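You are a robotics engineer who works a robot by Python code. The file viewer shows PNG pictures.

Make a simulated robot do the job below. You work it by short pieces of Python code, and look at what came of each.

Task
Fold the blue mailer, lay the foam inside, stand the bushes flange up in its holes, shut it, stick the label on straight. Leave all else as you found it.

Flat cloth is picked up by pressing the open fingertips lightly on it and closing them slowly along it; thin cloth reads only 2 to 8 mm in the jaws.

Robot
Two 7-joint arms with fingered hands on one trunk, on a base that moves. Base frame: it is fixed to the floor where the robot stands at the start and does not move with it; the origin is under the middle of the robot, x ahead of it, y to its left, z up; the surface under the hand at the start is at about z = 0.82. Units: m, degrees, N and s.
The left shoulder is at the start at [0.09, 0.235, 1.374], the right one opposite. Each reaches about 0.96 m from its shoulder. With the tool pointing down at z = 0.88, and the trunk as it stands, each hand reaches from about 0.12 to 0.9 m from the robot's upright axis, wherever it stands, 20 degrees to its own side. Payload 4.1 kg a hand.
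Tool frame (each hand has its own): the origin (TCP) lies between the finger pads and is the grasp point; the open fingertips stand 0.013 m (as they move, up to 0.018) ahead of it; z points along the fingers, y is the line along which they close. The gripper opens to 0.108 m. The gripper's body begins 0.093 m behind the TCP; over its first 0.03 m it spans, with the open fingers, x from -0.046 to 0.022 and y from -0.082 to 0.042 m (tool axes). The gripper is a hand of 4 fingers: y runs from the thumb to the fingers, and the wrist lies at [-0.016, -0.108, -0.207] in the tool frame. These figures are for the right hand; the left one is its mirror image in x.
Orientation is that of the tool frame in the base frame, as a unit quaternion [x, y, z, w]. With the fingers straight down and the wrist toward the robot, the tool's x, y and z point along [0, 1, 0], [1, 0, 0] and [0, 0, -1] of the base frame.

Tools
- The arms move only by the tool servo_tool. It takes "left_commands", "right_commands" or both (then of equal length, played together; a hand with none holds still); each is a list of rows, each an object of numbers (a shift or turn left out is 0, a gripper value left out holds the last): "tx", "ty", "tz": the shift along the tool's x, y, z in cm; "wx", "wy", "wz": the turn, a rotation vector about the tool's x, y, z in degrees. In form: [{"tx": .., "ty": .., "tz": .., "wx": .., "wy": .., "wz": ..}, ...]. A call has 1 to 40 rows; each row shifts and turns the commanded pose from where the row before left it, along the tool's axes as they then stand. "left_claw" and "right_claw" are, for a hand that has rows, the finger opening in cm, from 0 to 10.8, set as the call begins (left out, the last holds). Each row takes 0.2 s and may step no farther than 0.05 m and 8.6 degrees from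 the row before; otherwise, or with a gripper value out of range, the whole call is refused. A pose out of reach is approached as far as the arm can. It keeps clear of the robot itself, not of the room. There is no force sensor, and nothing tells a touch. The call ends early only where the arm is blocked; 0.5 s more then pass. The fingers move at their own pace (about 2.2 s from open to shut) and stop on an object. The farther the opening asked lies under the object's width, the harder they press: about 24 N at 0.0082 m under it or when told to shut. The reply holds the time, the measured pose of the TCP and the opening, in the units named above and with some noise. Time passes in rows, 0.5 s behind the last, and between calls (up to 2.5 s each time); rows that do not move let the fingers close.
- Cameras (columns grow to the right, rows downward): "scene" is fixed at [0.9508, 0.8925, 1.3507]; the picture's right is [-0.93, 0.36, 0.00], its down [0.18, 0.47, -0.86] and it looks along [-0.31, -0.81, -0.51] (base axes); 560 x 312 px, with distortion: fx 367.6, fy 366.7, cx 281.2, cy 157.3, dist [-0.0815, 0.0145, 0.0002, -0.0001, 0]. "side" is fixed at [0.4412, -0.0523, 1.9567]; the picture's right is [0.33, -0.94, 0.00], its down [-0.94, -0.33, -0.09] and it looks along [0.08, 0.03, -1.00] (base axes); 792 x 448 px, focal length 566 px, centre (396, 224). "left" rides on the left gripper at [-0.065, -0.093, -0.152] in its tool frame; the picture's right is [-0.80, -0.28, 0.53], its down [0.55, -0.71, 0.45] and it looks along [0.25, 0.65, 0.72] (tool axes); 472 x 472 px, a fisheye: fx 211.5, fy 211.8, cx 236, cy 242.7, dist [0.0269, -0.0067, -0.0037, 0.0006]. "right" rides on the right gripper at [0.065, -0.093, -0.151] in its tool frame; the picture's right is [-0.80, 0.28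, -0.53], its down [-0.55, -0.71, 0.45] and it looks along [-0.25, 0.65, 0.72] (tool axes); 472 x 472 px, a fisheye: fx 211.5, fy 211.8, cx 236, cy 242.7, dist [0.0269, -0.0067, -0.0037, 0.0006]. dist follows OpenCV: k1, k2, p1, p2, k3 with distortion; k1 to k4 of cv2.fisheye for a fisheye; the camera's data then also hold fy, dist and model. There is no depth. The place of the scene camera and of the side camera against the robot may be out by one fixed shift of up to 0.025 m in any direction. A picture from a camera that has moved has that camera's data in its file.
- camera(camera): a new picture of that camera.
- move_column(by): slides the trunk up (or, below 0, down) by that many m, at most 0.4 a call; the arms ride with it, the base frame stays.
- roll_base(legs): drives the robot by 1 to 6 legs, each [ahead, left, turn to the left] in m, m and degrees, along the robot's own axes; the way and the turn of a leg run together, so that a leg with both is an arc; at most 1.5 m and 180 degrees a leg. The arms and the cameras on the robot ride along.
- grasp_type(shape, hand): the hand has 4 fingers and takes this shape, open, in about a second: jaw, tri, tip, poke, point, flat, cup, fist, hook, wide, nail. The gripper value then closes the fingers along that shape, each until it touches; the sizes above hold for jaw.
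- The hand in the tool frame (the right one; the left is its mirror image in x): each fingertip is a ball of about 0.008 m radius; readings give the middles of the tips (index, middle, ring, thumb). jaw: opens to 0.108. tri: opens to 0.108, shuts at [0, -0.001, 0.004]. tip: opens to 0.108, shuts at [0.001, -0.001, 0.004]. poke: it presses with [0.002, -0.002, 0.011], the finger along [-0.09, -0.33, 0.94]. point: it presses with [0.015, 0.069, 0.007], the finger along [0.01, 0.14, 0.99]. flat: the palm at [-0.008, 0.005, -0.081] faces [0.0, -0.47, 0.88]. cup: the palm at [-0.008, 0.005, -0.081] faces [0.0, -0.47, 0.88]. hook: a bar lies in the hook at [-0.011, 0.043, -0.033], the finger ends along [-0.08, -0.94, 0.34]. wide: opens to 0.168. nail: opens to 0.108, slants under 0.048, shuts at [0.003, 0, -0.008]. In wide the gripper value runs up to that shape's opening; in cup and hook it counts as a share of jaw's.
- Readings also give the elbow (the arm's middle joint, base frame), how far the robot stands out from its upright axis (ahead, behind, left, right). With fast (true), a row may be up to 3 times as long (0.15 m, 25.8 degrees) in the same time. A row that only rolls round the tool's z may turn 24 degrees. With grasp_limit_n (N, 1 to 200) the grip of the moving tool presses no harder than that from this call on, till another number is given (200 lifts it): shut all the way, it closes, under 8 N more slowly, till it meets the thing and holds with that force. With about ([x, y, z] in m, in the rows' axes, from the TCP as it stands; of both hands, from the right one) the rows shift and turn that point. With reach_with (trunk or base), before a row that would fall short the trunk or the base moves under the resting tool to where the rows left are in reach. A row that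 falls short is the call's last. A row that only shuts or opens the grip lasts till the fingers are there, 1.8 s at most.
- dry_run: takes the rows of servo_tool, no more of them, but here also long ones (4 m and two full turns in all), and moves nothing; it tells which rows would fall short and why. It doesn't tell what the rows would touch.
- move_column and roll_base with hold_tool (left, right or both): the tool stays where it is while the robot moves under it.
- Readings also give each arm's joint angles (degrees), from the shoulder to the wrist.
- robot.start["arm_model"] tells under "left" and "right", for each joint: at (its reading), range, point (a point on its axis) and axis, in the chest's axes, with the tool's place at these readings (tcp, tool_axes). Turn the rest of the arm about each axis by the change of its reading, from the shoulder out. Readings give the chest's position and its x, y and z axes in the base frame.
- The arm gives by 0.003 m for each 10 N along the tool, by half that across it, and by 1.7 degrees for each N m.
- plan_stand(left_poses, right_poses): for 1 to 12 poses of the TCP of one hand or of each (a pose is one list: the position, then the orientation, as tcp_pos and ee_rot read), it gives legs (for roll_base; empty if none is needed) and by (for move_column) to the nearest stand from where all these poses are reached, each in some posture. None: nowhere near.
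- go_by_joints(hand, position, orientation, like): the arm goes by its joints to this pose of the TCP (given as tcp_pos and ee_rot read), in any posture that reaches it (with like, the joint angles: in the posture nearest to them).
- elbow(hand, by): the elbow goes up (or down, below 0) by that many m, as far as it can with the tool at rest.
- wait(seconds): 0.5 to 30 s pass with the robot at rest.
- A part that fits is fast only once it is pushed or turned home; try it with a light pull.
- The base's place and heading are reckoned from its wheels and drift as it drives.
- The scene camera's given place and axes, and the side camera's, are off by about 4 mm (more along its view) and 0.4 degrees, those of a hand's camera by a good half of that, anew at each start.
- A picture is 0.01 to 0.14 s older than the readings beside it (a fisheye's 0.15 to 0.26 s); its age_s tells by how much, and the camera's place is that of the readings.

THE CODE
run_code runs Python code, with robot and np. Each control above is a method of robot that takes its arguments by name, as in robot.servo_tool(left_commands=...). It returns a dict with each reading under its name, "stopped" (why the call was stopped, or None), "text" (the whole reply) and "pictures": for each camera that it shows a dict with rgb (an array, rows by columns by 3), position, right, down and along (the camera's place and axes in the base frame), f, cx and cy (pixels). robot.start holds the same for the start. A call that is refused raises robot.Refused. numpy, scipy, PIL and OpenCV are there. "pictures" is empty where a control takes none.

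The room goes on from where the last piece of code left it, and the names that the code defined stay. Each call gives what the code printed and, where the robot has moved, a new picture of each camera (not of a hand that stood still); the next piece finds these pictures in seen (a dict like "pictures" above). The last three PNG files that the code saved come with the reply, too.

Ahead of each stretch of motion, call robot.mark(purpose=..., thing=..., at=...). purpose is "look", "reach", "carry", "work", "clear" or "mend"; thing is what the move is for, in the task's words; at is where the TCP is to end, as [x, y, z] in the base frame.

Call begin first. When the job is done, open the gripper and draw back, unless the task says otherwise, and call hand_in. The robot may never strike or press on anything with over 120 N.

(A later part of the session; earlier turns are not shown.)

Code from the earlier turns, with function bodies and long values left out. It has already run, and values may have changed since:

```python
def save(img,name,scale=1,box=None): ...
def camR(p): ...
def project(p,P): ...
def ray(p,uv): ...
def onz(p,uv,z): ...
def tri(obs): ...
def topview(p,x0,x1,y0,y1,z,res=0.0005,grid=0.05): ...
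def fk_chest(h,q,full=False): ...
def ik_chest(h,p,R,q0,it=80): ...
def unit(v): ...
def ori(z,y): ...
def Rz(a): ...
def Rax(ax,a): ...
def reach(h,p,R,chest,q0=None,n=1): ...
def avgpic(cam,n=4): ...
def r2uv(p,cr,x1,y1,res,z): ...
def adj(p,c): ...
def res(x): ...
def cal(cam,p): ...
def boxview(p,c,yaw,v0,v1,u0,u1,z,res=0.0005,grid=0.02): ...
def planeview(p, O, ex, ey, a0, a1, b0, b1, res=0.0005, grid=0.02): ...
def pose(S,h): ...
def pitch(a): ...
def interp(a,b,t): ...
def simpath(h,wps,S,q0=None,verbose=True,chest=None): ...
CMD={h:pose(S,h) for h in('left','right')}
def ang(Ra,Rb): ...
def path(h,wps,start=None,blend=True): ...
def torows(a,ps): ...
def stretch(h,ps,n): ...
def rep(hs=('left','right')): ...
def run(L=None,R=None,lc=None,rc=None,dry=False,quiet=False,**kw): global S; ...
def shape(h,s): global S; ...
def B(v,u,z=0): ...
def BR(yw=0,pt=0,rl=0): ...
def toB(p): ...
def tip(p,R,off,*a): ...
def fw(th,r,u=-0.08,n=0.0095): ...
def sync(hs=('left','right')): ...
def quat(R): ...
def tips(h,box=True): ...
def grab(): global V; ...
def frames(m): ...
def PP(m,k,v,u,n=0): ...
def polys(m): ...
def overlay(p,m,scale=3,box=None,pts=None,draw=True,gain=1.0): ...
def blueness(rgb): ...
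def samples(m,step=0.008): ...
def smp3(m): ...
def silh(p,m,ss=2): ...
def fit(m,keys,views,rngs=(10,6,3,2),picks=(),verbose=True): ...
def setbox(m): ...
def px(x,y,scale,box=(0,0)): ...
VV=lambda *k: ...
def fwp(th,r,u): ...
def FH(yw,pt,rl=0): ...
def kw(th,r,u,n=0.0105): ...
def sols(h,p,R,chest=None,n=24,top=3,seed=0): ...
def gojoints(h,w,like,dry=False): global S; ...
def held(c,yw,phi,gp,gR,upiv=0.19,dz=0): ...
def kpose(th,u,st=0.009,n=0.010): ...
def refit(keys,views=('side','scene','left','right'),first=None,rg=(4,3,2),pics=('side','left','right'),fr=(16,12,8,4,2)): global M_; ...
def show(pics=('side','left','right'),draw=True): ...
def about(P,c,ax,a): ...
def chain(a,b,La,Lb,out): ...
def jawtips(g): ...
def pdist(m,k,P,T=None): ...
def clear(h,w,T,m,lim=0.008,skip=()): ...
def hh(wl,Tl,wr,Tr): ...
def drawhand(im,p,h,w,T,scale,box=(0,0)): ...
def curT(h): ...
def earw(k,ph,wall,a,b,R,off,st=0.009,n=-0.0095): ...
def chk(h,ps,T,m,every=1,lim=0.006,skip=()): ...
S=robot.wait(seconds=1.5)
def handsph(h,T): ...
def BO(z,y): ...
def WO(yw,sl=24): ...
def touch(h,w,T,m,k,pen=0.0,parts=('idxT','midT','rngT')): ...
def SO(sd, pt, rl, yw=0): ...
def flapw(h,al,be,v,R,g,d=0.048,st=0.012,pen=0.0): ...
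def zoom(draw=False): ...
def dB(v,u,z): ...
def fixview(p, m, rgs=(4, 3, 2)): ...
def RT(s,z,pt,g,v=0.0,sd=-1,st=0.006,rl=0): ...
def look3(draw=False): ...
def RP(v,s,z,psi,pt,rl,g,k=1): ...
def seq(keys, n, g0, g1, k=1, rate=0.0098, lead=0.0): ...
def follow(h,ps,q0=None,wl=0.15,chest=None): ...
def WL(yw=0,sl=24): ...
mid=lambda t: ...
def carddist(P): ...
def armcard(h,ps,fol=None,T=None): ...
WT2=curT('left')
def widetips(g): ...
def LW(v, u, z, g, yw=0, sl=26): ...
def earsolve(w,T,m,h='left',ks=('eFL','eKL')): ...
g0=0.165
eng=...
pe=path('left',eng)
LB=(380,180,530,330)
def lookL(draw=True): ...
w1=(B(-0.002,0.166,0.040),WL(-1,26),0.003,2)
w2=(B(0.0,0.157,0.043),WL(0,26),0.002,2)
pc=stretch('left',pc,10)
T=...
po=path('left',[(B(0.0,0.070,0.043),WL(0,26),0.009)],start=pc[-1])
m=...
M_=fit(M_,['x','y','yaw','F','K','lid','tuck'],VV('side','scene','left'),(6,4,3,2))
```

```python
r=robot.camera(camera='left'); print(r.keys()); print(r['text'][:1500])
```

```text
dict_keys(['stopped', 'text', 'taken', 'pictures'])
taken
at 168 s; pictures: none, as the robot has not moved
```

```python
setbox(M_); print(toB(CMD['left'][0]))
po=path('left',[(B(0.002,0.135,0.043),WL(0,26),0.005)])
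run(L=po); print(tips('left'),S['left_fingertips'],tips('right')); grab()
M_.update(eFL=75,eKL=75); M_=fit(M_,['x','y','yaw','F','K','lid','tuck'],VV('side','scene','left'),(6,4,3,2)); lookL()
```

```text
[0.00614781 0.1567728  0.043     ]
left tcp [ 0.4704 -0.1612  0.868 ] err mm [1.  1.5 1.5] deg 0.4 gap 0.0891 q [18, 59, -56, 115, 54, -5, 66] elbow [0.14 0.25 1.06]
[[ 0.0529  0.1278  0.0491]
 [ 0.0501  0.1375  0.0339]
 [ 0.0494  0.1484  0.0199]
 [-0.0442  0.1355  0.0375]] [[-0.0078, 0.0501, 0.0058], [0.0102, 0.0472, 0.0038], [0.0275, 0.0464, 0.0002], [0.0055, -0.0471, 0.0042]] [[-1.750e-02 -7.240e-02  5.800e-02]
 [-1.000e-04 -7.000e-02  5.960e-02]
 [ 1.780e-02 -7.650e-02  6.180e-02]
 [-1.120e-02 -1.285e-01  4.810e-02]]
{'x': 0.4514, 'y': -0.2972, 'yaw': -6.9, 'F': 79.9, 'K': 81.8, 'lid': 0.7, 'tuck': 5.0} n [202, 292, 164] med 0.52
at 170 s; pictures: scene, left, side, a.png, b.png, c.png
```

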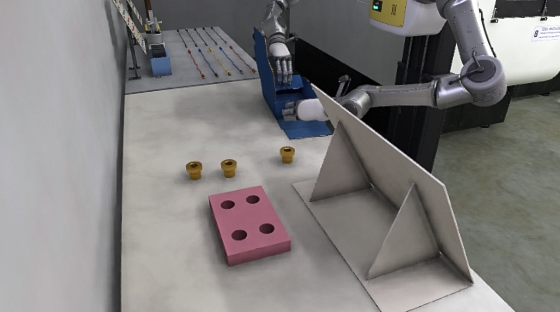

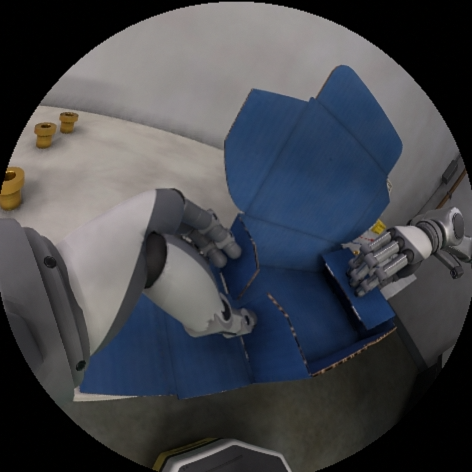

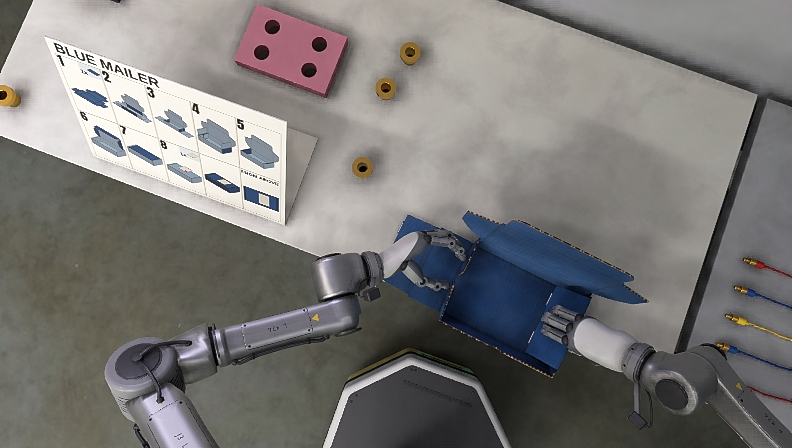

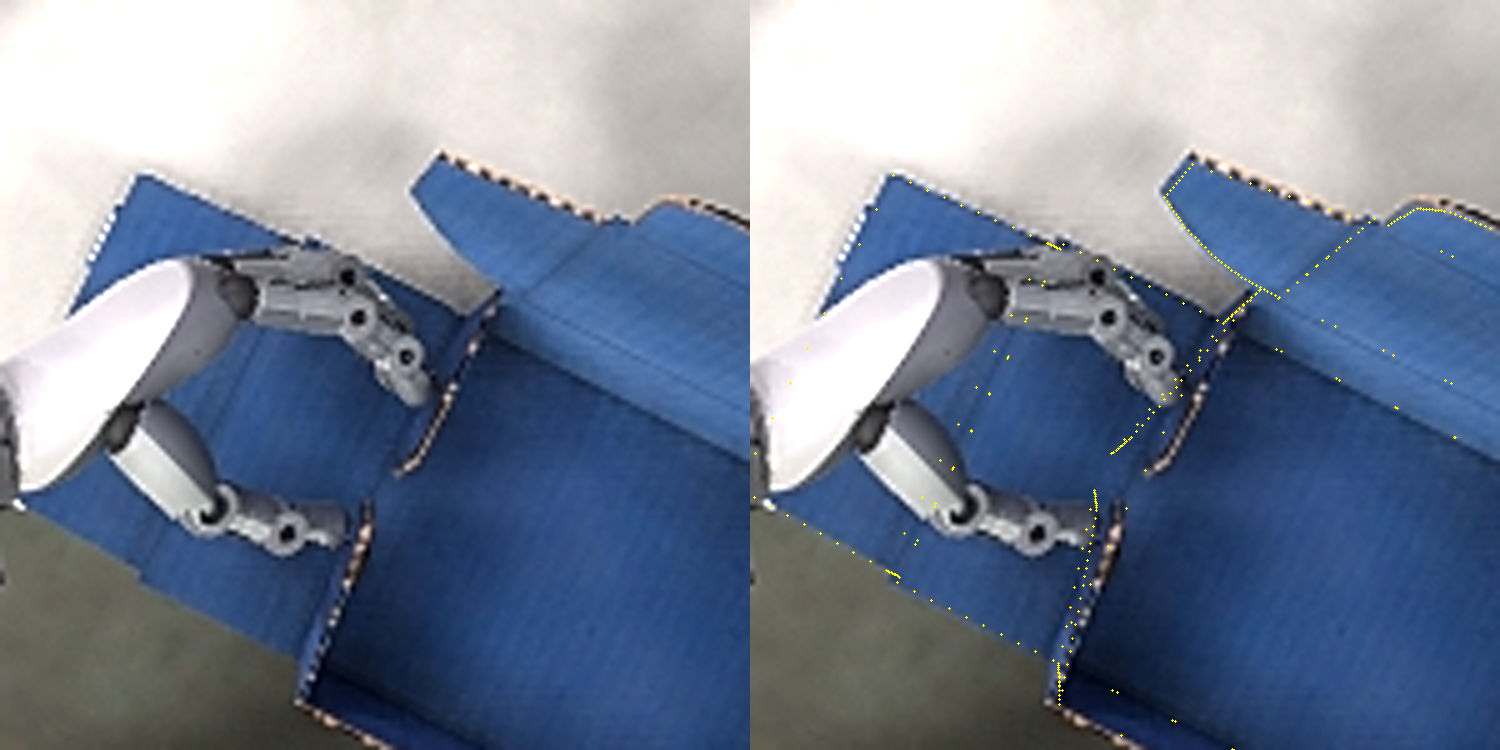

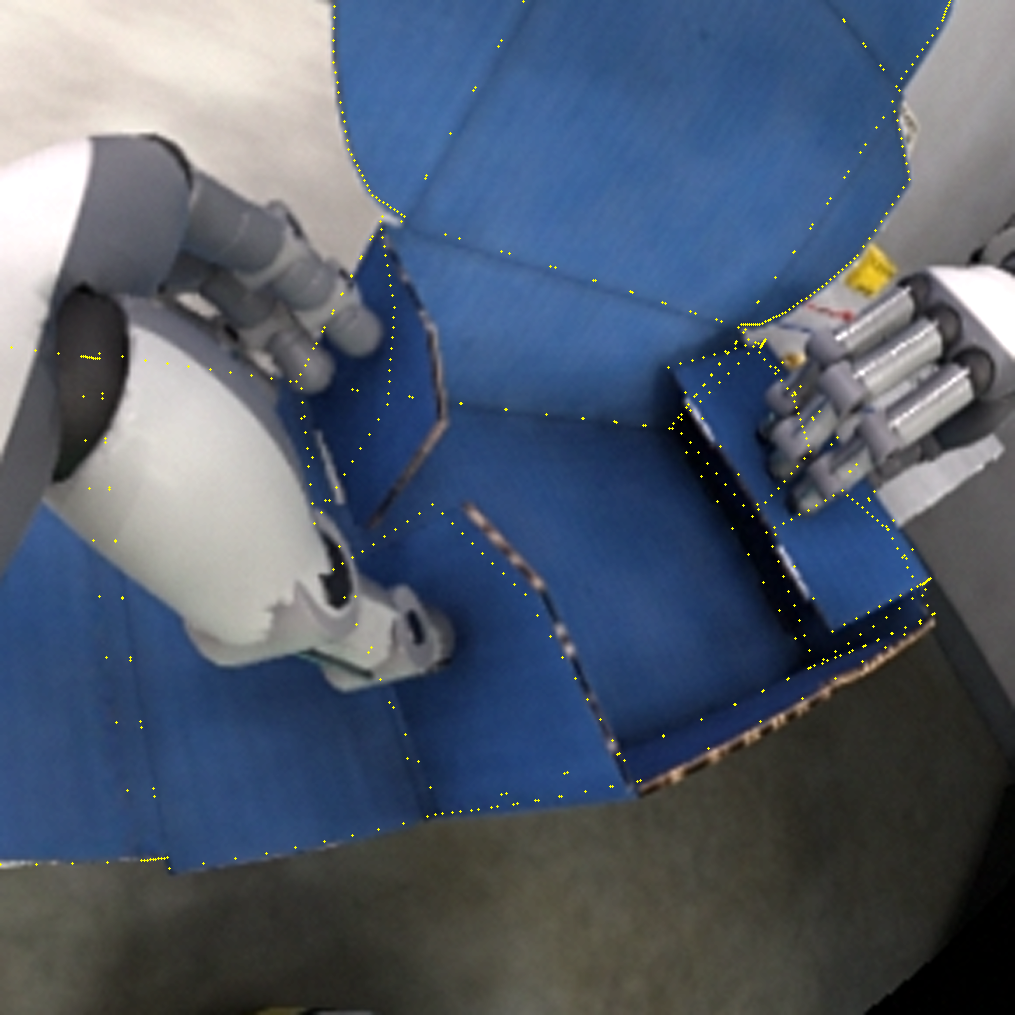

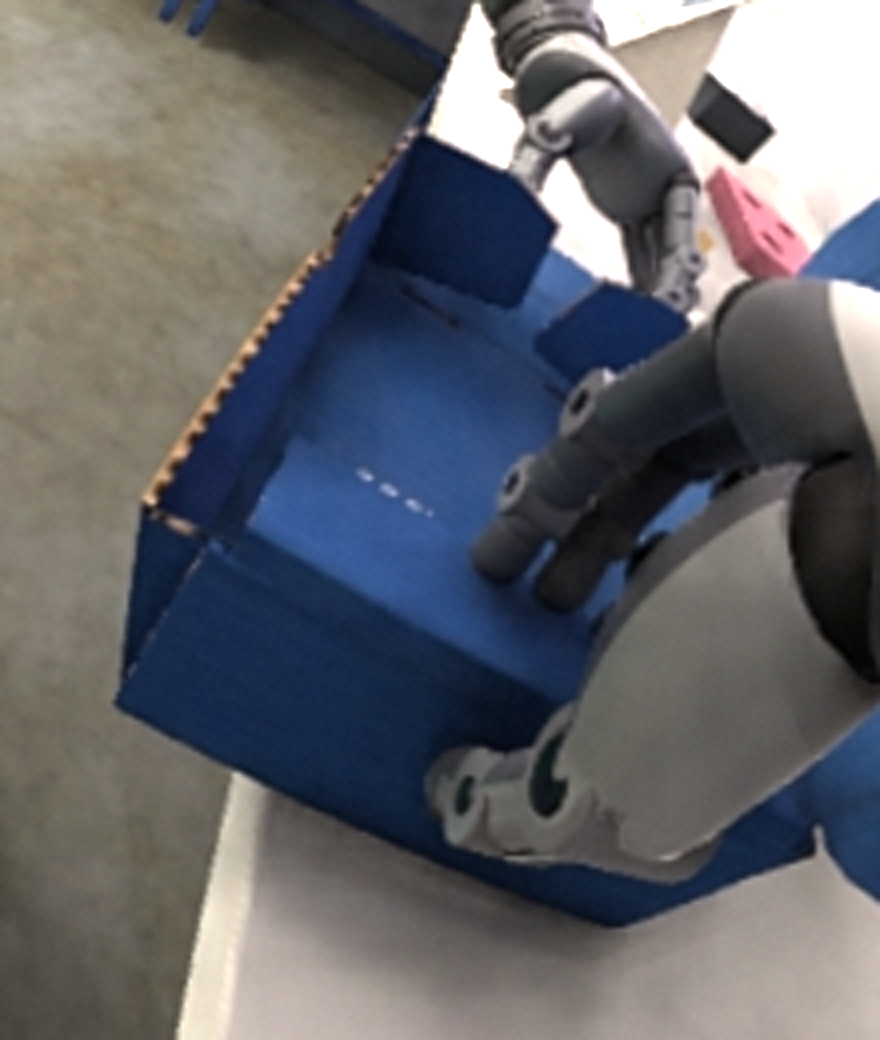

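```python
setbox(M_)
po=path('left',[(B(0.0,0.100,0.044),WL(0,26),0.011),(B(0.0,0.066,0.044),WL(0,26),0.008)])
m=dict(M_); T=jawtips(0.076)
m,o=earsolve(po[-1],T,m); print(o,clear('left',po[-1],T,m,0.005,skip=('eFL','eKL')))
pb=path('left',[(B(0.0,0.150,0.044),WL(0,26),0.013)],start=po[-1])
d=run(L=po+[po[-1]]+pb,dry=True)
robot.mark(purpose='work',thing='mailer left ears',at=po[-1][0].tolist())
run(L=po,lc=8.5); print(tips('left'),tips('right')); grab(); save(overlay(V['side'],M_,5,LB,draw=False,gain=1.5),'d.png'); D1=overlay(V['side'],M_,5,LB,draw=False,gain=1.5)
run(L=pb); print(tips('left'),tips('right')); grab()
M_.update(eFL=80,eKL=80); M_=fit(M_,['x','y','yaw','F','K','lid','tuck'],VV('side','scene','left'),(6,4,3,2)); lookL()
save(np.hstack([D1,overlay(V['side'],M_,5,LB,gain=1.5)]),'a.png')
```

```text
[(153, 'thbT', 1), (155, 'idxT', 1)] []
every row is in reach
left fingertips at the last pose, as now bent (base frame): [[0.5, -0.158, 0.873], [0.506, -0.151, 0.856], [0.513, -0.14, 0.843], [0.445, -0.146, 0.865]]
left tcp [ 0.4595 -0.2307  0.8674] err mm [ 0.2  0.9 -0.1] deg 0.3 gap 0.0804 q [12, 45, -48, 117, 42, -18, 69] elbow [0.12 0.19 0.99]
[[ 0.0461  0.0591  0.0489]
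 [ 0.0469  0.0667  0.033 ]
 [ 0.0507  0.0785  0.0197]
 [-0.0421  0.0654  0.0388]] [[-0.0174 -0.0732  0.058 ]
 [ 0.     -0.0708  0.0596]
 [ 0.0174 -0.0768  0.0619]
 [-0.0109 -0.1285  0.0481]]
left tcp [ 0.4688 -0.1461  0.8675] err mm [-0.6  2.1  0. ] deg 0.2 gap 0.0881 q [20, 62, -60, 115, 58, -1, 64] elbow [0.15 0.26 1.08]
[[ 0.0492  0.1447  0.0509]
 [ 0.0496  0.1522  0.0332]
 [ 0.0499  0.1635  0.0199]
 [-0.0506  0.1519  0.0377]] [[-0.0174 -0.0731  0.0579]
 [ 0.     -0.0707  0.0595]
 [ 0.0173 -0.0767  0.0618]
 [-0.0109 -0.1284  0.048 ]]
{'x': 0.4513, 'y': -0.2943, 'yaw': -7.0, 'F': 80.5, 'K': 74.5, 'lid': 4.4, 'tuck': 3.7} n [208, 309, 177] med 0.6
at 175 s; pictures: scene, left, side, b.png, c.png, a.png
```

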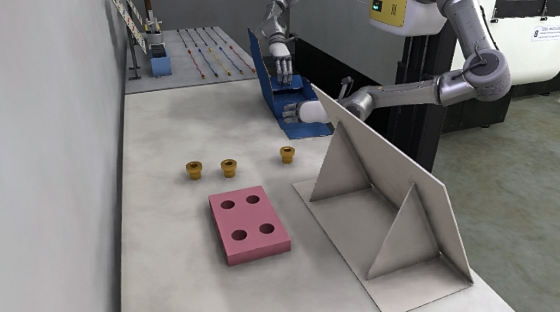

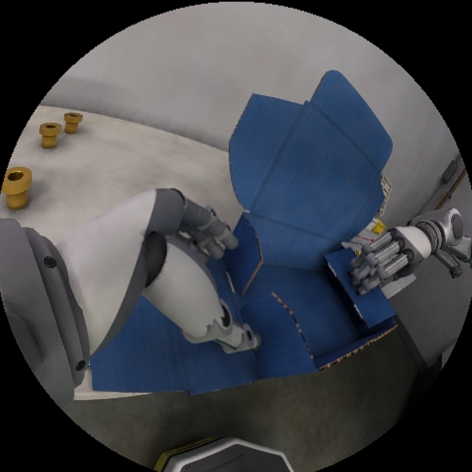

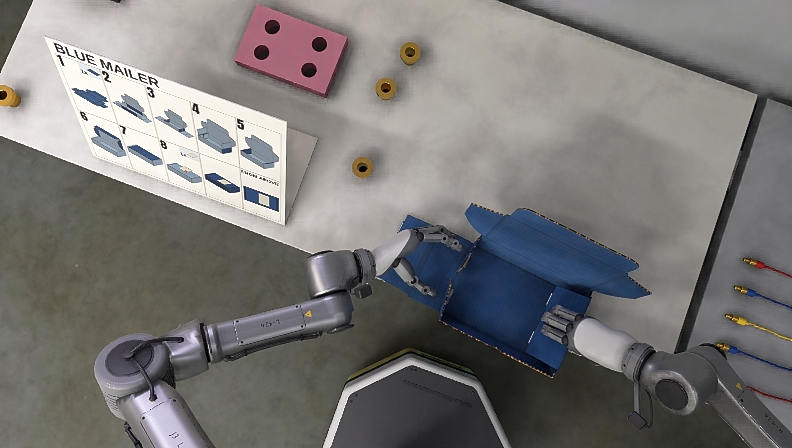

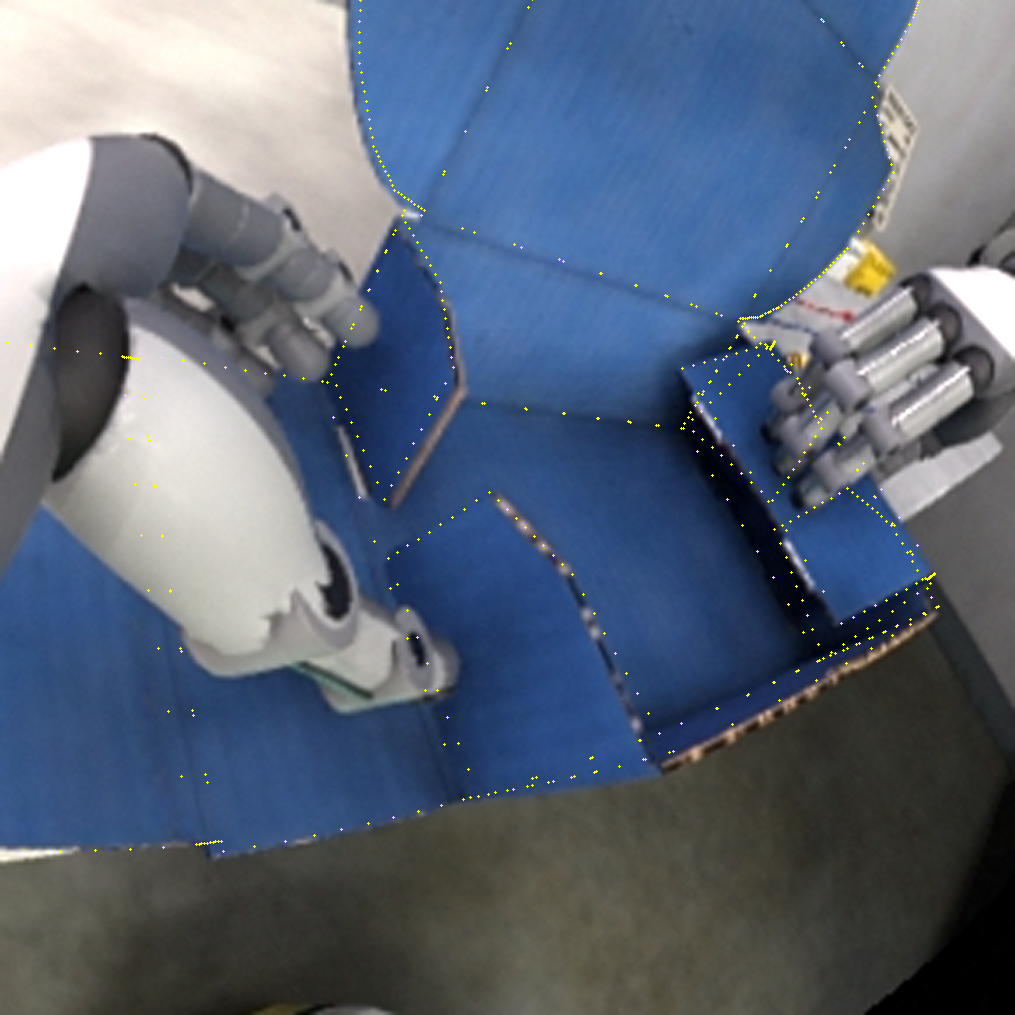

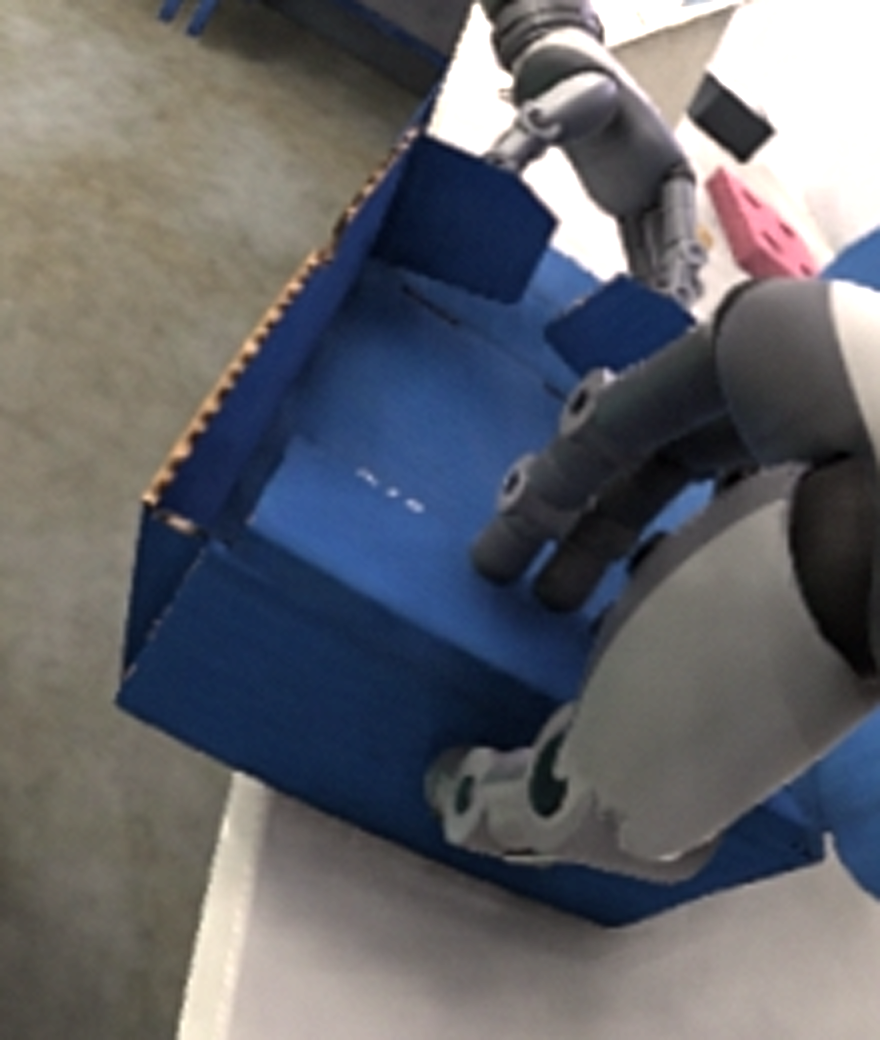

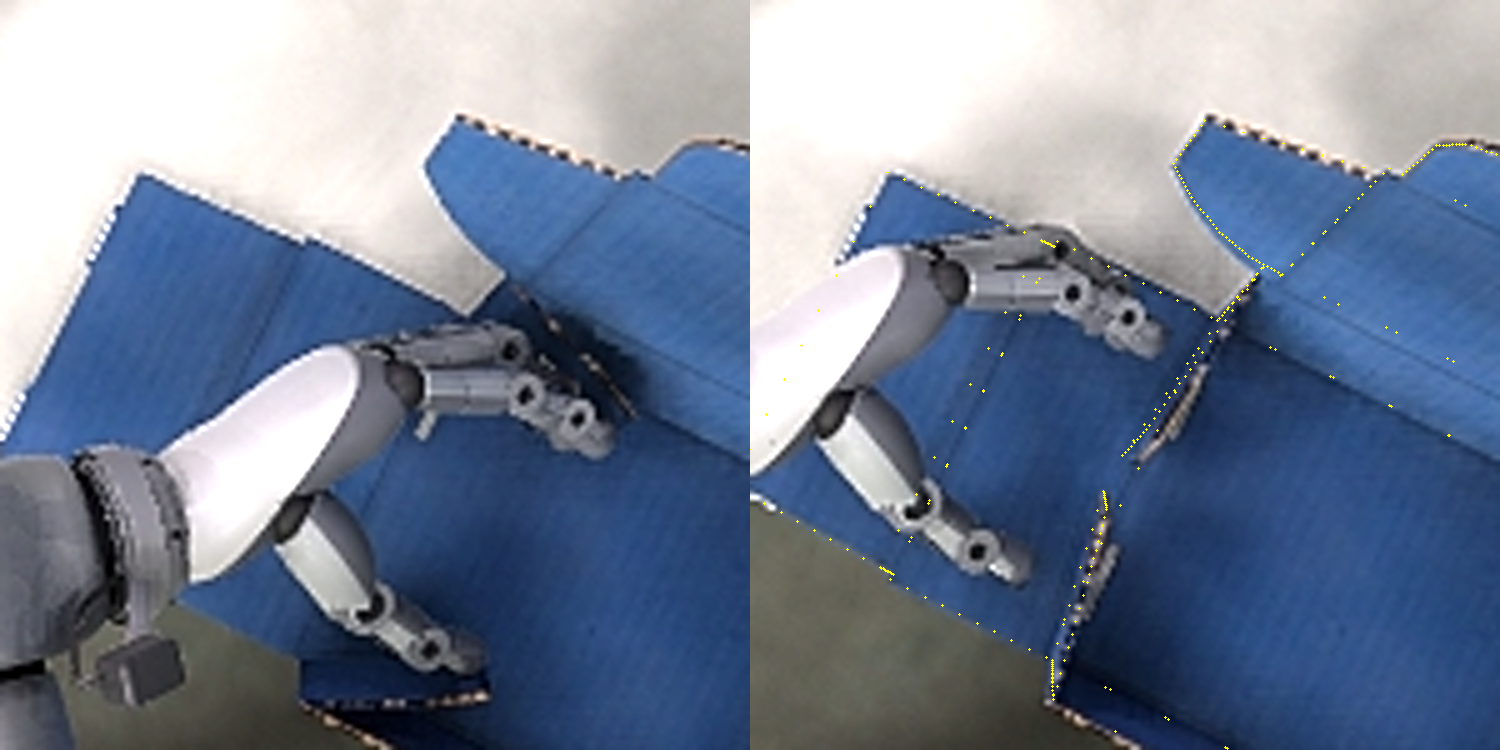

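```python
M_.update(eFL=81,eKL=84); setbox(M_)
g0=0.165; T=widetips(g0)
wait=path('left',[LW(0.010,0.150,0.035,g0,-10)+(0.003,1.3)])
eng=[LW(0.011,0.124,0.031,g0,-11)+(0.009,4),LW(0.005,0.120,0.031,g0,-9)+(0.004,3),LW(0.001,0.117,0.031,g0,-5)+(0.004,3),LW(0.0,0.112,0.031,g0,-1)+(0.004,2.5)]
pe=path('left',eng,start=wait[-1]); print(len(wait),len(pe))
for w in wait[-1:]+pe:
    print(np.round([toB(w[0]+w[1]@(T[i]*[-1,1,1])) for i in (0,1,2,3)],3).tolist(),clear('left',w,T,M_,0.004))
d=run(L=wait+pe,dry=True)
```

```text
8 8
[[0.097, 0.128, 0.052], [0.098, 0.136, 0.036], [0.098, 0.145, 0.02], [-0.078, 0.164, 0.034]] ['K:idxT 3', 'eKL:idxT 3']
[[0.097, 0.119, 0.051], [0.099, 0.127, 0.034], [0.098, 0.136, 0.019], [-0.078, 0.156, 0.033]] ['K:idxT -3', 'eKL:idxT -3']
[[0.098, 0.11, 0.05], [0.099, 0.118, 0.033], [0.099, 0.128, 0.017], [-0.078, 0.149, 0.032]] ['K:idxT -6', 'eKL:idxT -6']
[[0.098, 0.102, 0.048], [0.099, 0.109, 0.032], [0.099, 0.119, 0.016], [-0.077, 0.141, 0.03]] ['K:idxT -9', 'lid:idxT 3', 'eKL:idxT -9', 'dL:idxT 2']
[[0.095, 0.1, 0.048], [0.096, 0.108, 0.032], [0.096, 0.117, 0.016], [-0.08, 0.136, 0.03]] ['K:idxT -8', 'lid:idxT 3', 'eKL:idxT -10', 'dL:idxT 4']
[[0.092, 0.1, 0.048], [0.093, 0.107, 0.032], [0.093, 0.117, 0.016], [-0.084, 0.132, 0.03]] ['K:idxT -8', 'eKL:idxT -9']
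[[0.09, 0.102, 0.048], [0.091, 0.11, 0.032], [0.09, 0.119, 0.016], [-0.087, 0.126, 0.03]] ['F:thbT 1', 'K:idxT -9', 'eFL:thbT 1', 'eKL:idxT -10']
[[0.09, 0.103, 0.048], [0.09, 0.111, 0.032], [0.088, 0.12, 0.016], [-0.089, 0.119, 0.03]] ['F:thbT -3', 'K:idxT -9', 'eFL:thbT -3', 'eKL:idxT -9']
[[0.09, 0.104, 0.048], [0.09, 0.112, 0.032], [0.088, 0.121, 0.016], [-0.09, 0.112, 0.03]] ['F:thbT -9', 'K:idxT -9', 'eFL:thbT -9', 'eKL:idxT -8']
every row is in reach
left fingertips at the last pose, as now bent (base frame): [[0.51, -0.215, 0.862], [0.511, -0.207, 0.844], [0.514, -0.196, 0.831], [0.412, -0.193, 0.849]]
at 175 s; pictures: scene, side
```

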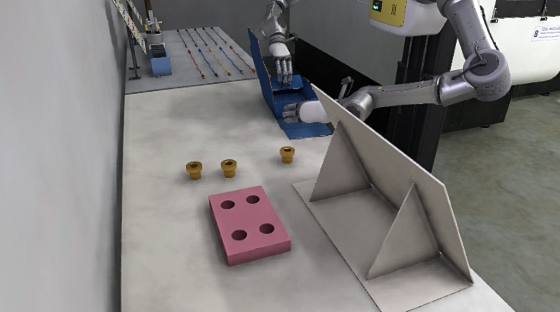

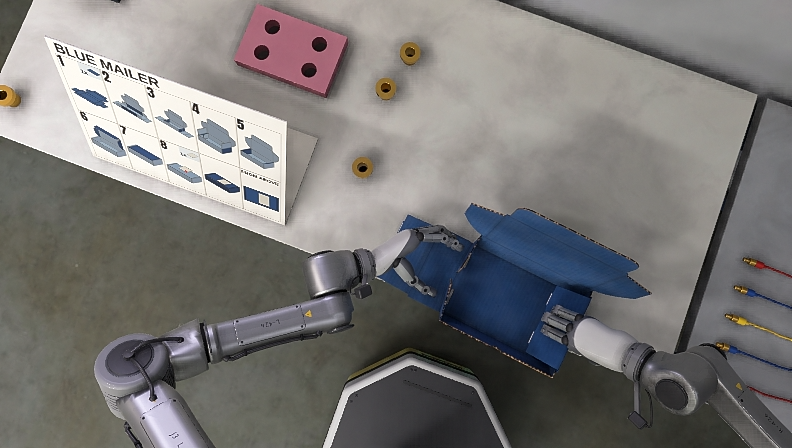

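```python
wait=path('left',[LW(0.012,0.148,0.035,g0,-5)+(0.003,0.7)])
eng=[LW(0.012,0.128,0.033,g0,-5)+(0.007,4),LW(0.006,0.124,0.033,g0,-3)+(0.003,2),LW(0.002,0.121,0.033,g0,0)+(0.003,2)]
pe=path('left',eng,start=wait[-1]); print(len(wait),len(pe))
for w in wait[-1:]+pe:
    print(np.round([toB(w[0]+w[1]@(T[i]*[-1,1,1])) for i in (0,1,2,3)],3).tolist(),clear('left',w,T,M_,0.004))
robot.mark(purpose='reach',thing='mailer front and back walls',at=pe[-1][0].tolist())
run(L=wait+pe,lc=16.8); print(tips('left'),tips('right')); grab()
M_.update(K=80); M_=fit(M_,['x','y','yaw','F','K','lid','tuck'],VV('side','scene','left'),(6,4,3,2)); lookL()
```

```text
8 7
[[0.101, 0.134, 0.052], [0.101, 0.141, 0.036], [0.1, 0.151, 0.02], [-0.077, 0.155, 0.034]] []
[[0.101, 0.127, 0.052], [0.101, 0.135, 0.035], [0.1, 0.144, 0.019], [-0.077, 0.148, 0.034]] []
[[0.101, 0.121, 0.051], [0.101, 0.128, 0.034], [0.1, 0.138, 0.019], [-0.077, 0.141, 0.033]] ['K:idxT 1', 'eKL:idxT 1']
[[0.101, 0.114, 0.05], [0.101, 0.122, 0.034], [0.1, 0.131, 0.018], [-0.077, 0.135, 0.032]] ['K:idxT -2', 'eKL:idxT -2']
[[0.099, 0.114, 0.05], [0.099, 0.121, 0.034], [0.098, 0.131, 0.018], [-0.08, 0.132, 0.032]] ['K:idxT -4', 'eKL:idxT -4']
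[[0.096, 0.113, 0.05], [0.097, 0.121, 0.034], [0.095, 0.13, 0.018], [-0.082, 0.129, 0.032]] ['F:thbT 2', 'K:idxT -6', 'eFL:thbT 2', 'eKL:idxT -6']
[[0.094, 0.114, 0.05], [0.094, 0.121, 0.034], [0.092, 0.131, 0.018], [-0.085, 0.125, 0.032]] ['F:thbT -1', 'K:idxT -6', 'eFL:thbT -1', 'eKL:idxT -6']
[[0.092, 0.115, 0.05], [0.092, 0.122, 0.034], [0.089, 0.132, 0.018], [-0.088, 0.12, 0.032]] ['F:thbT -3', 'K:idxT -8', 'eFL:thbT -3', 'eKL:idxT -6']
left tcp [ 0.4653 -0.1916  0.8583] err mm [0.2 1.3 0.3] deg 0.4 gap 0.1681 q [15, 52, -52, 115, 50, -11, 66] elbow [0.13 0.23 1.02]
[[ 0.0934  0.1169  0.0509]
 [ 0.0936  0.1242  0.0335]
 [ 0.094   0.1367  0.0193]
 [-0.0894  0.1229  0.0333]] [[-0.0167 -0.0762  0.0575]
 [ 0.0007 -0.0738  0.059 ]
 [ 0.018  -0.0797  0.0613]
 [-0.0102 -0.1315  0.0477]]
{'x': 0.4495, 'y': -0.2969, 'yaw': -6.6, 'F': 81.0, 'K': 75.8, 'lid': 2.3, 'tuck': 4.7} n [202, 265, 161] med 0.62
at 178 s; pictures: scene, left, side, a.png, b.png, c.png
```

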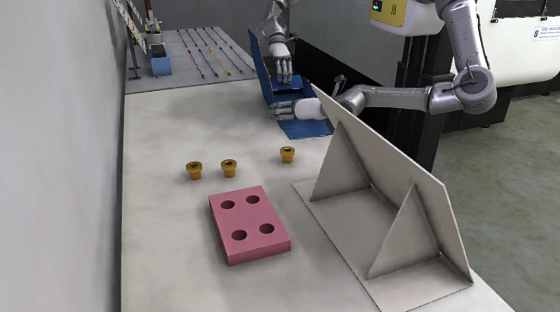

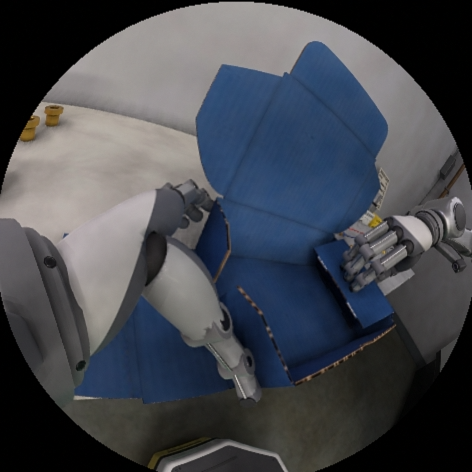

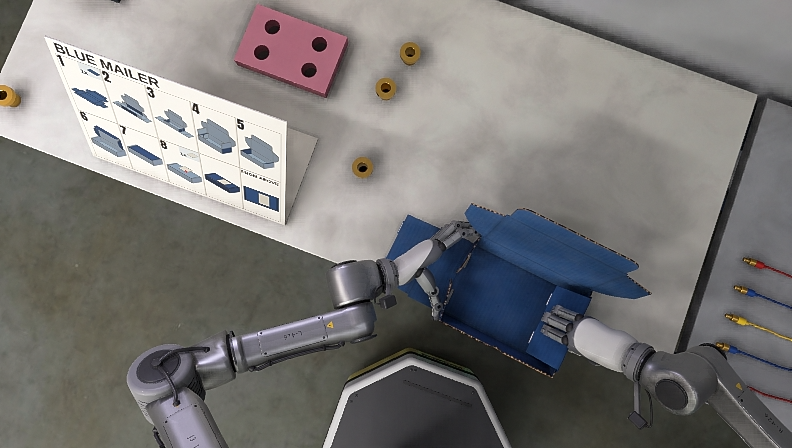

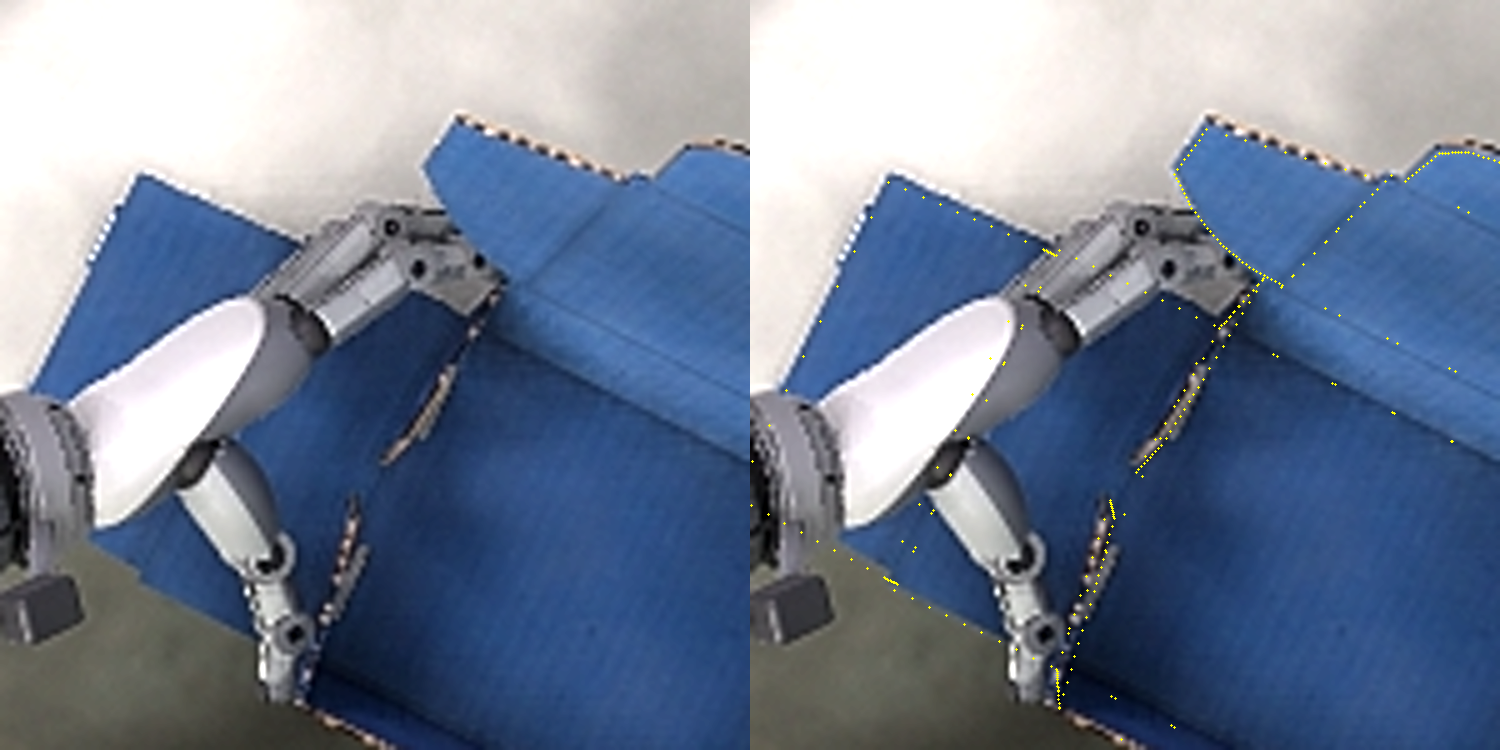

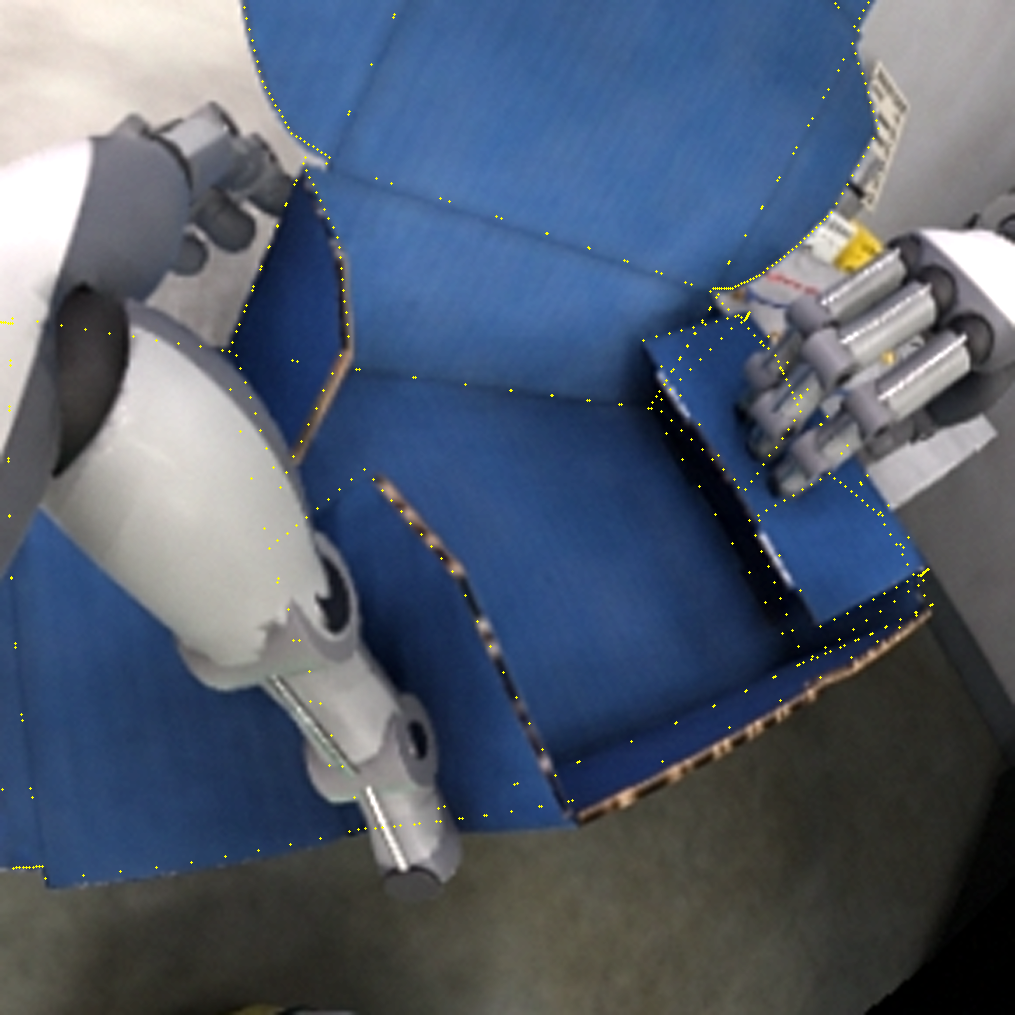

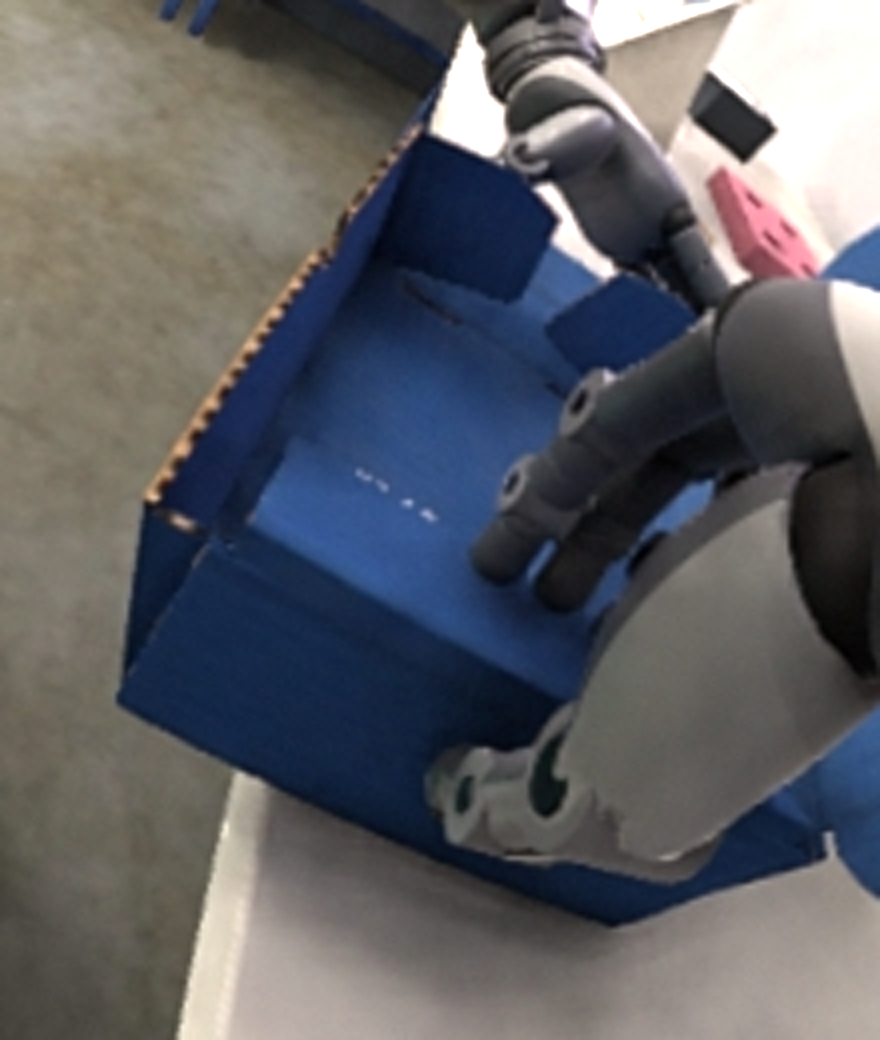

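```python
M_.update(x=0.4505,y=-0.296,yaw=-6.8); setbox(M_)
w=(CMD['left'][0]+dB(-0.001,-0.003,0),CMD['left'][1],0.002)
pl=path('left',[w]); pl+= [pl[-1]]*4
robot.mark(purpose='work',thing='mailer front and back walls',at=w[0].tolist())
run(L=pl,lc=15.0,grasp_limit_n=8); print(tips('left'),tips('right')); grab()
M_.update(K=83,F=85); M_=fit(M_,['x','y','yaw','F','K','lid','tuck'],VV('side','scene','left'),(8,6,4,3,2)); lookL()
```

```text
left tcp [ 0.4637 -0.1927  0.8572] err mm [-0.   3.  -0.8] deg 0.6 gap 0.1623 q [15, 53, -53, 115, 50, -11, 66] elbow [0.13 0.23 1.03]
[[ 0.0912  0.1164  0.0493]
 [ 0.0868  0.1217  0.031 ]
 [ 0.0852  0.1291  0.0151]
 [-0.0872  0.1228  0.0323]] [[-0.0164 -0.0742  0.0586]
 [ 0.001  -0.0718  0.0601]
 [ 0.0189 -0.0786  0.0625]
 [-0.0099 -0.1296  0.0488]]
{'x': 0.4505, 'y': -0.2973, 'yaw': -6.6, 'F': 79.5, 'K': 80.0, 'lid': 0.5, 'tuck': 6.8} n [200, 262, 158] med 0.72
at 180 s; pictures: scene, left, side, a.png, b.png, c.png
```

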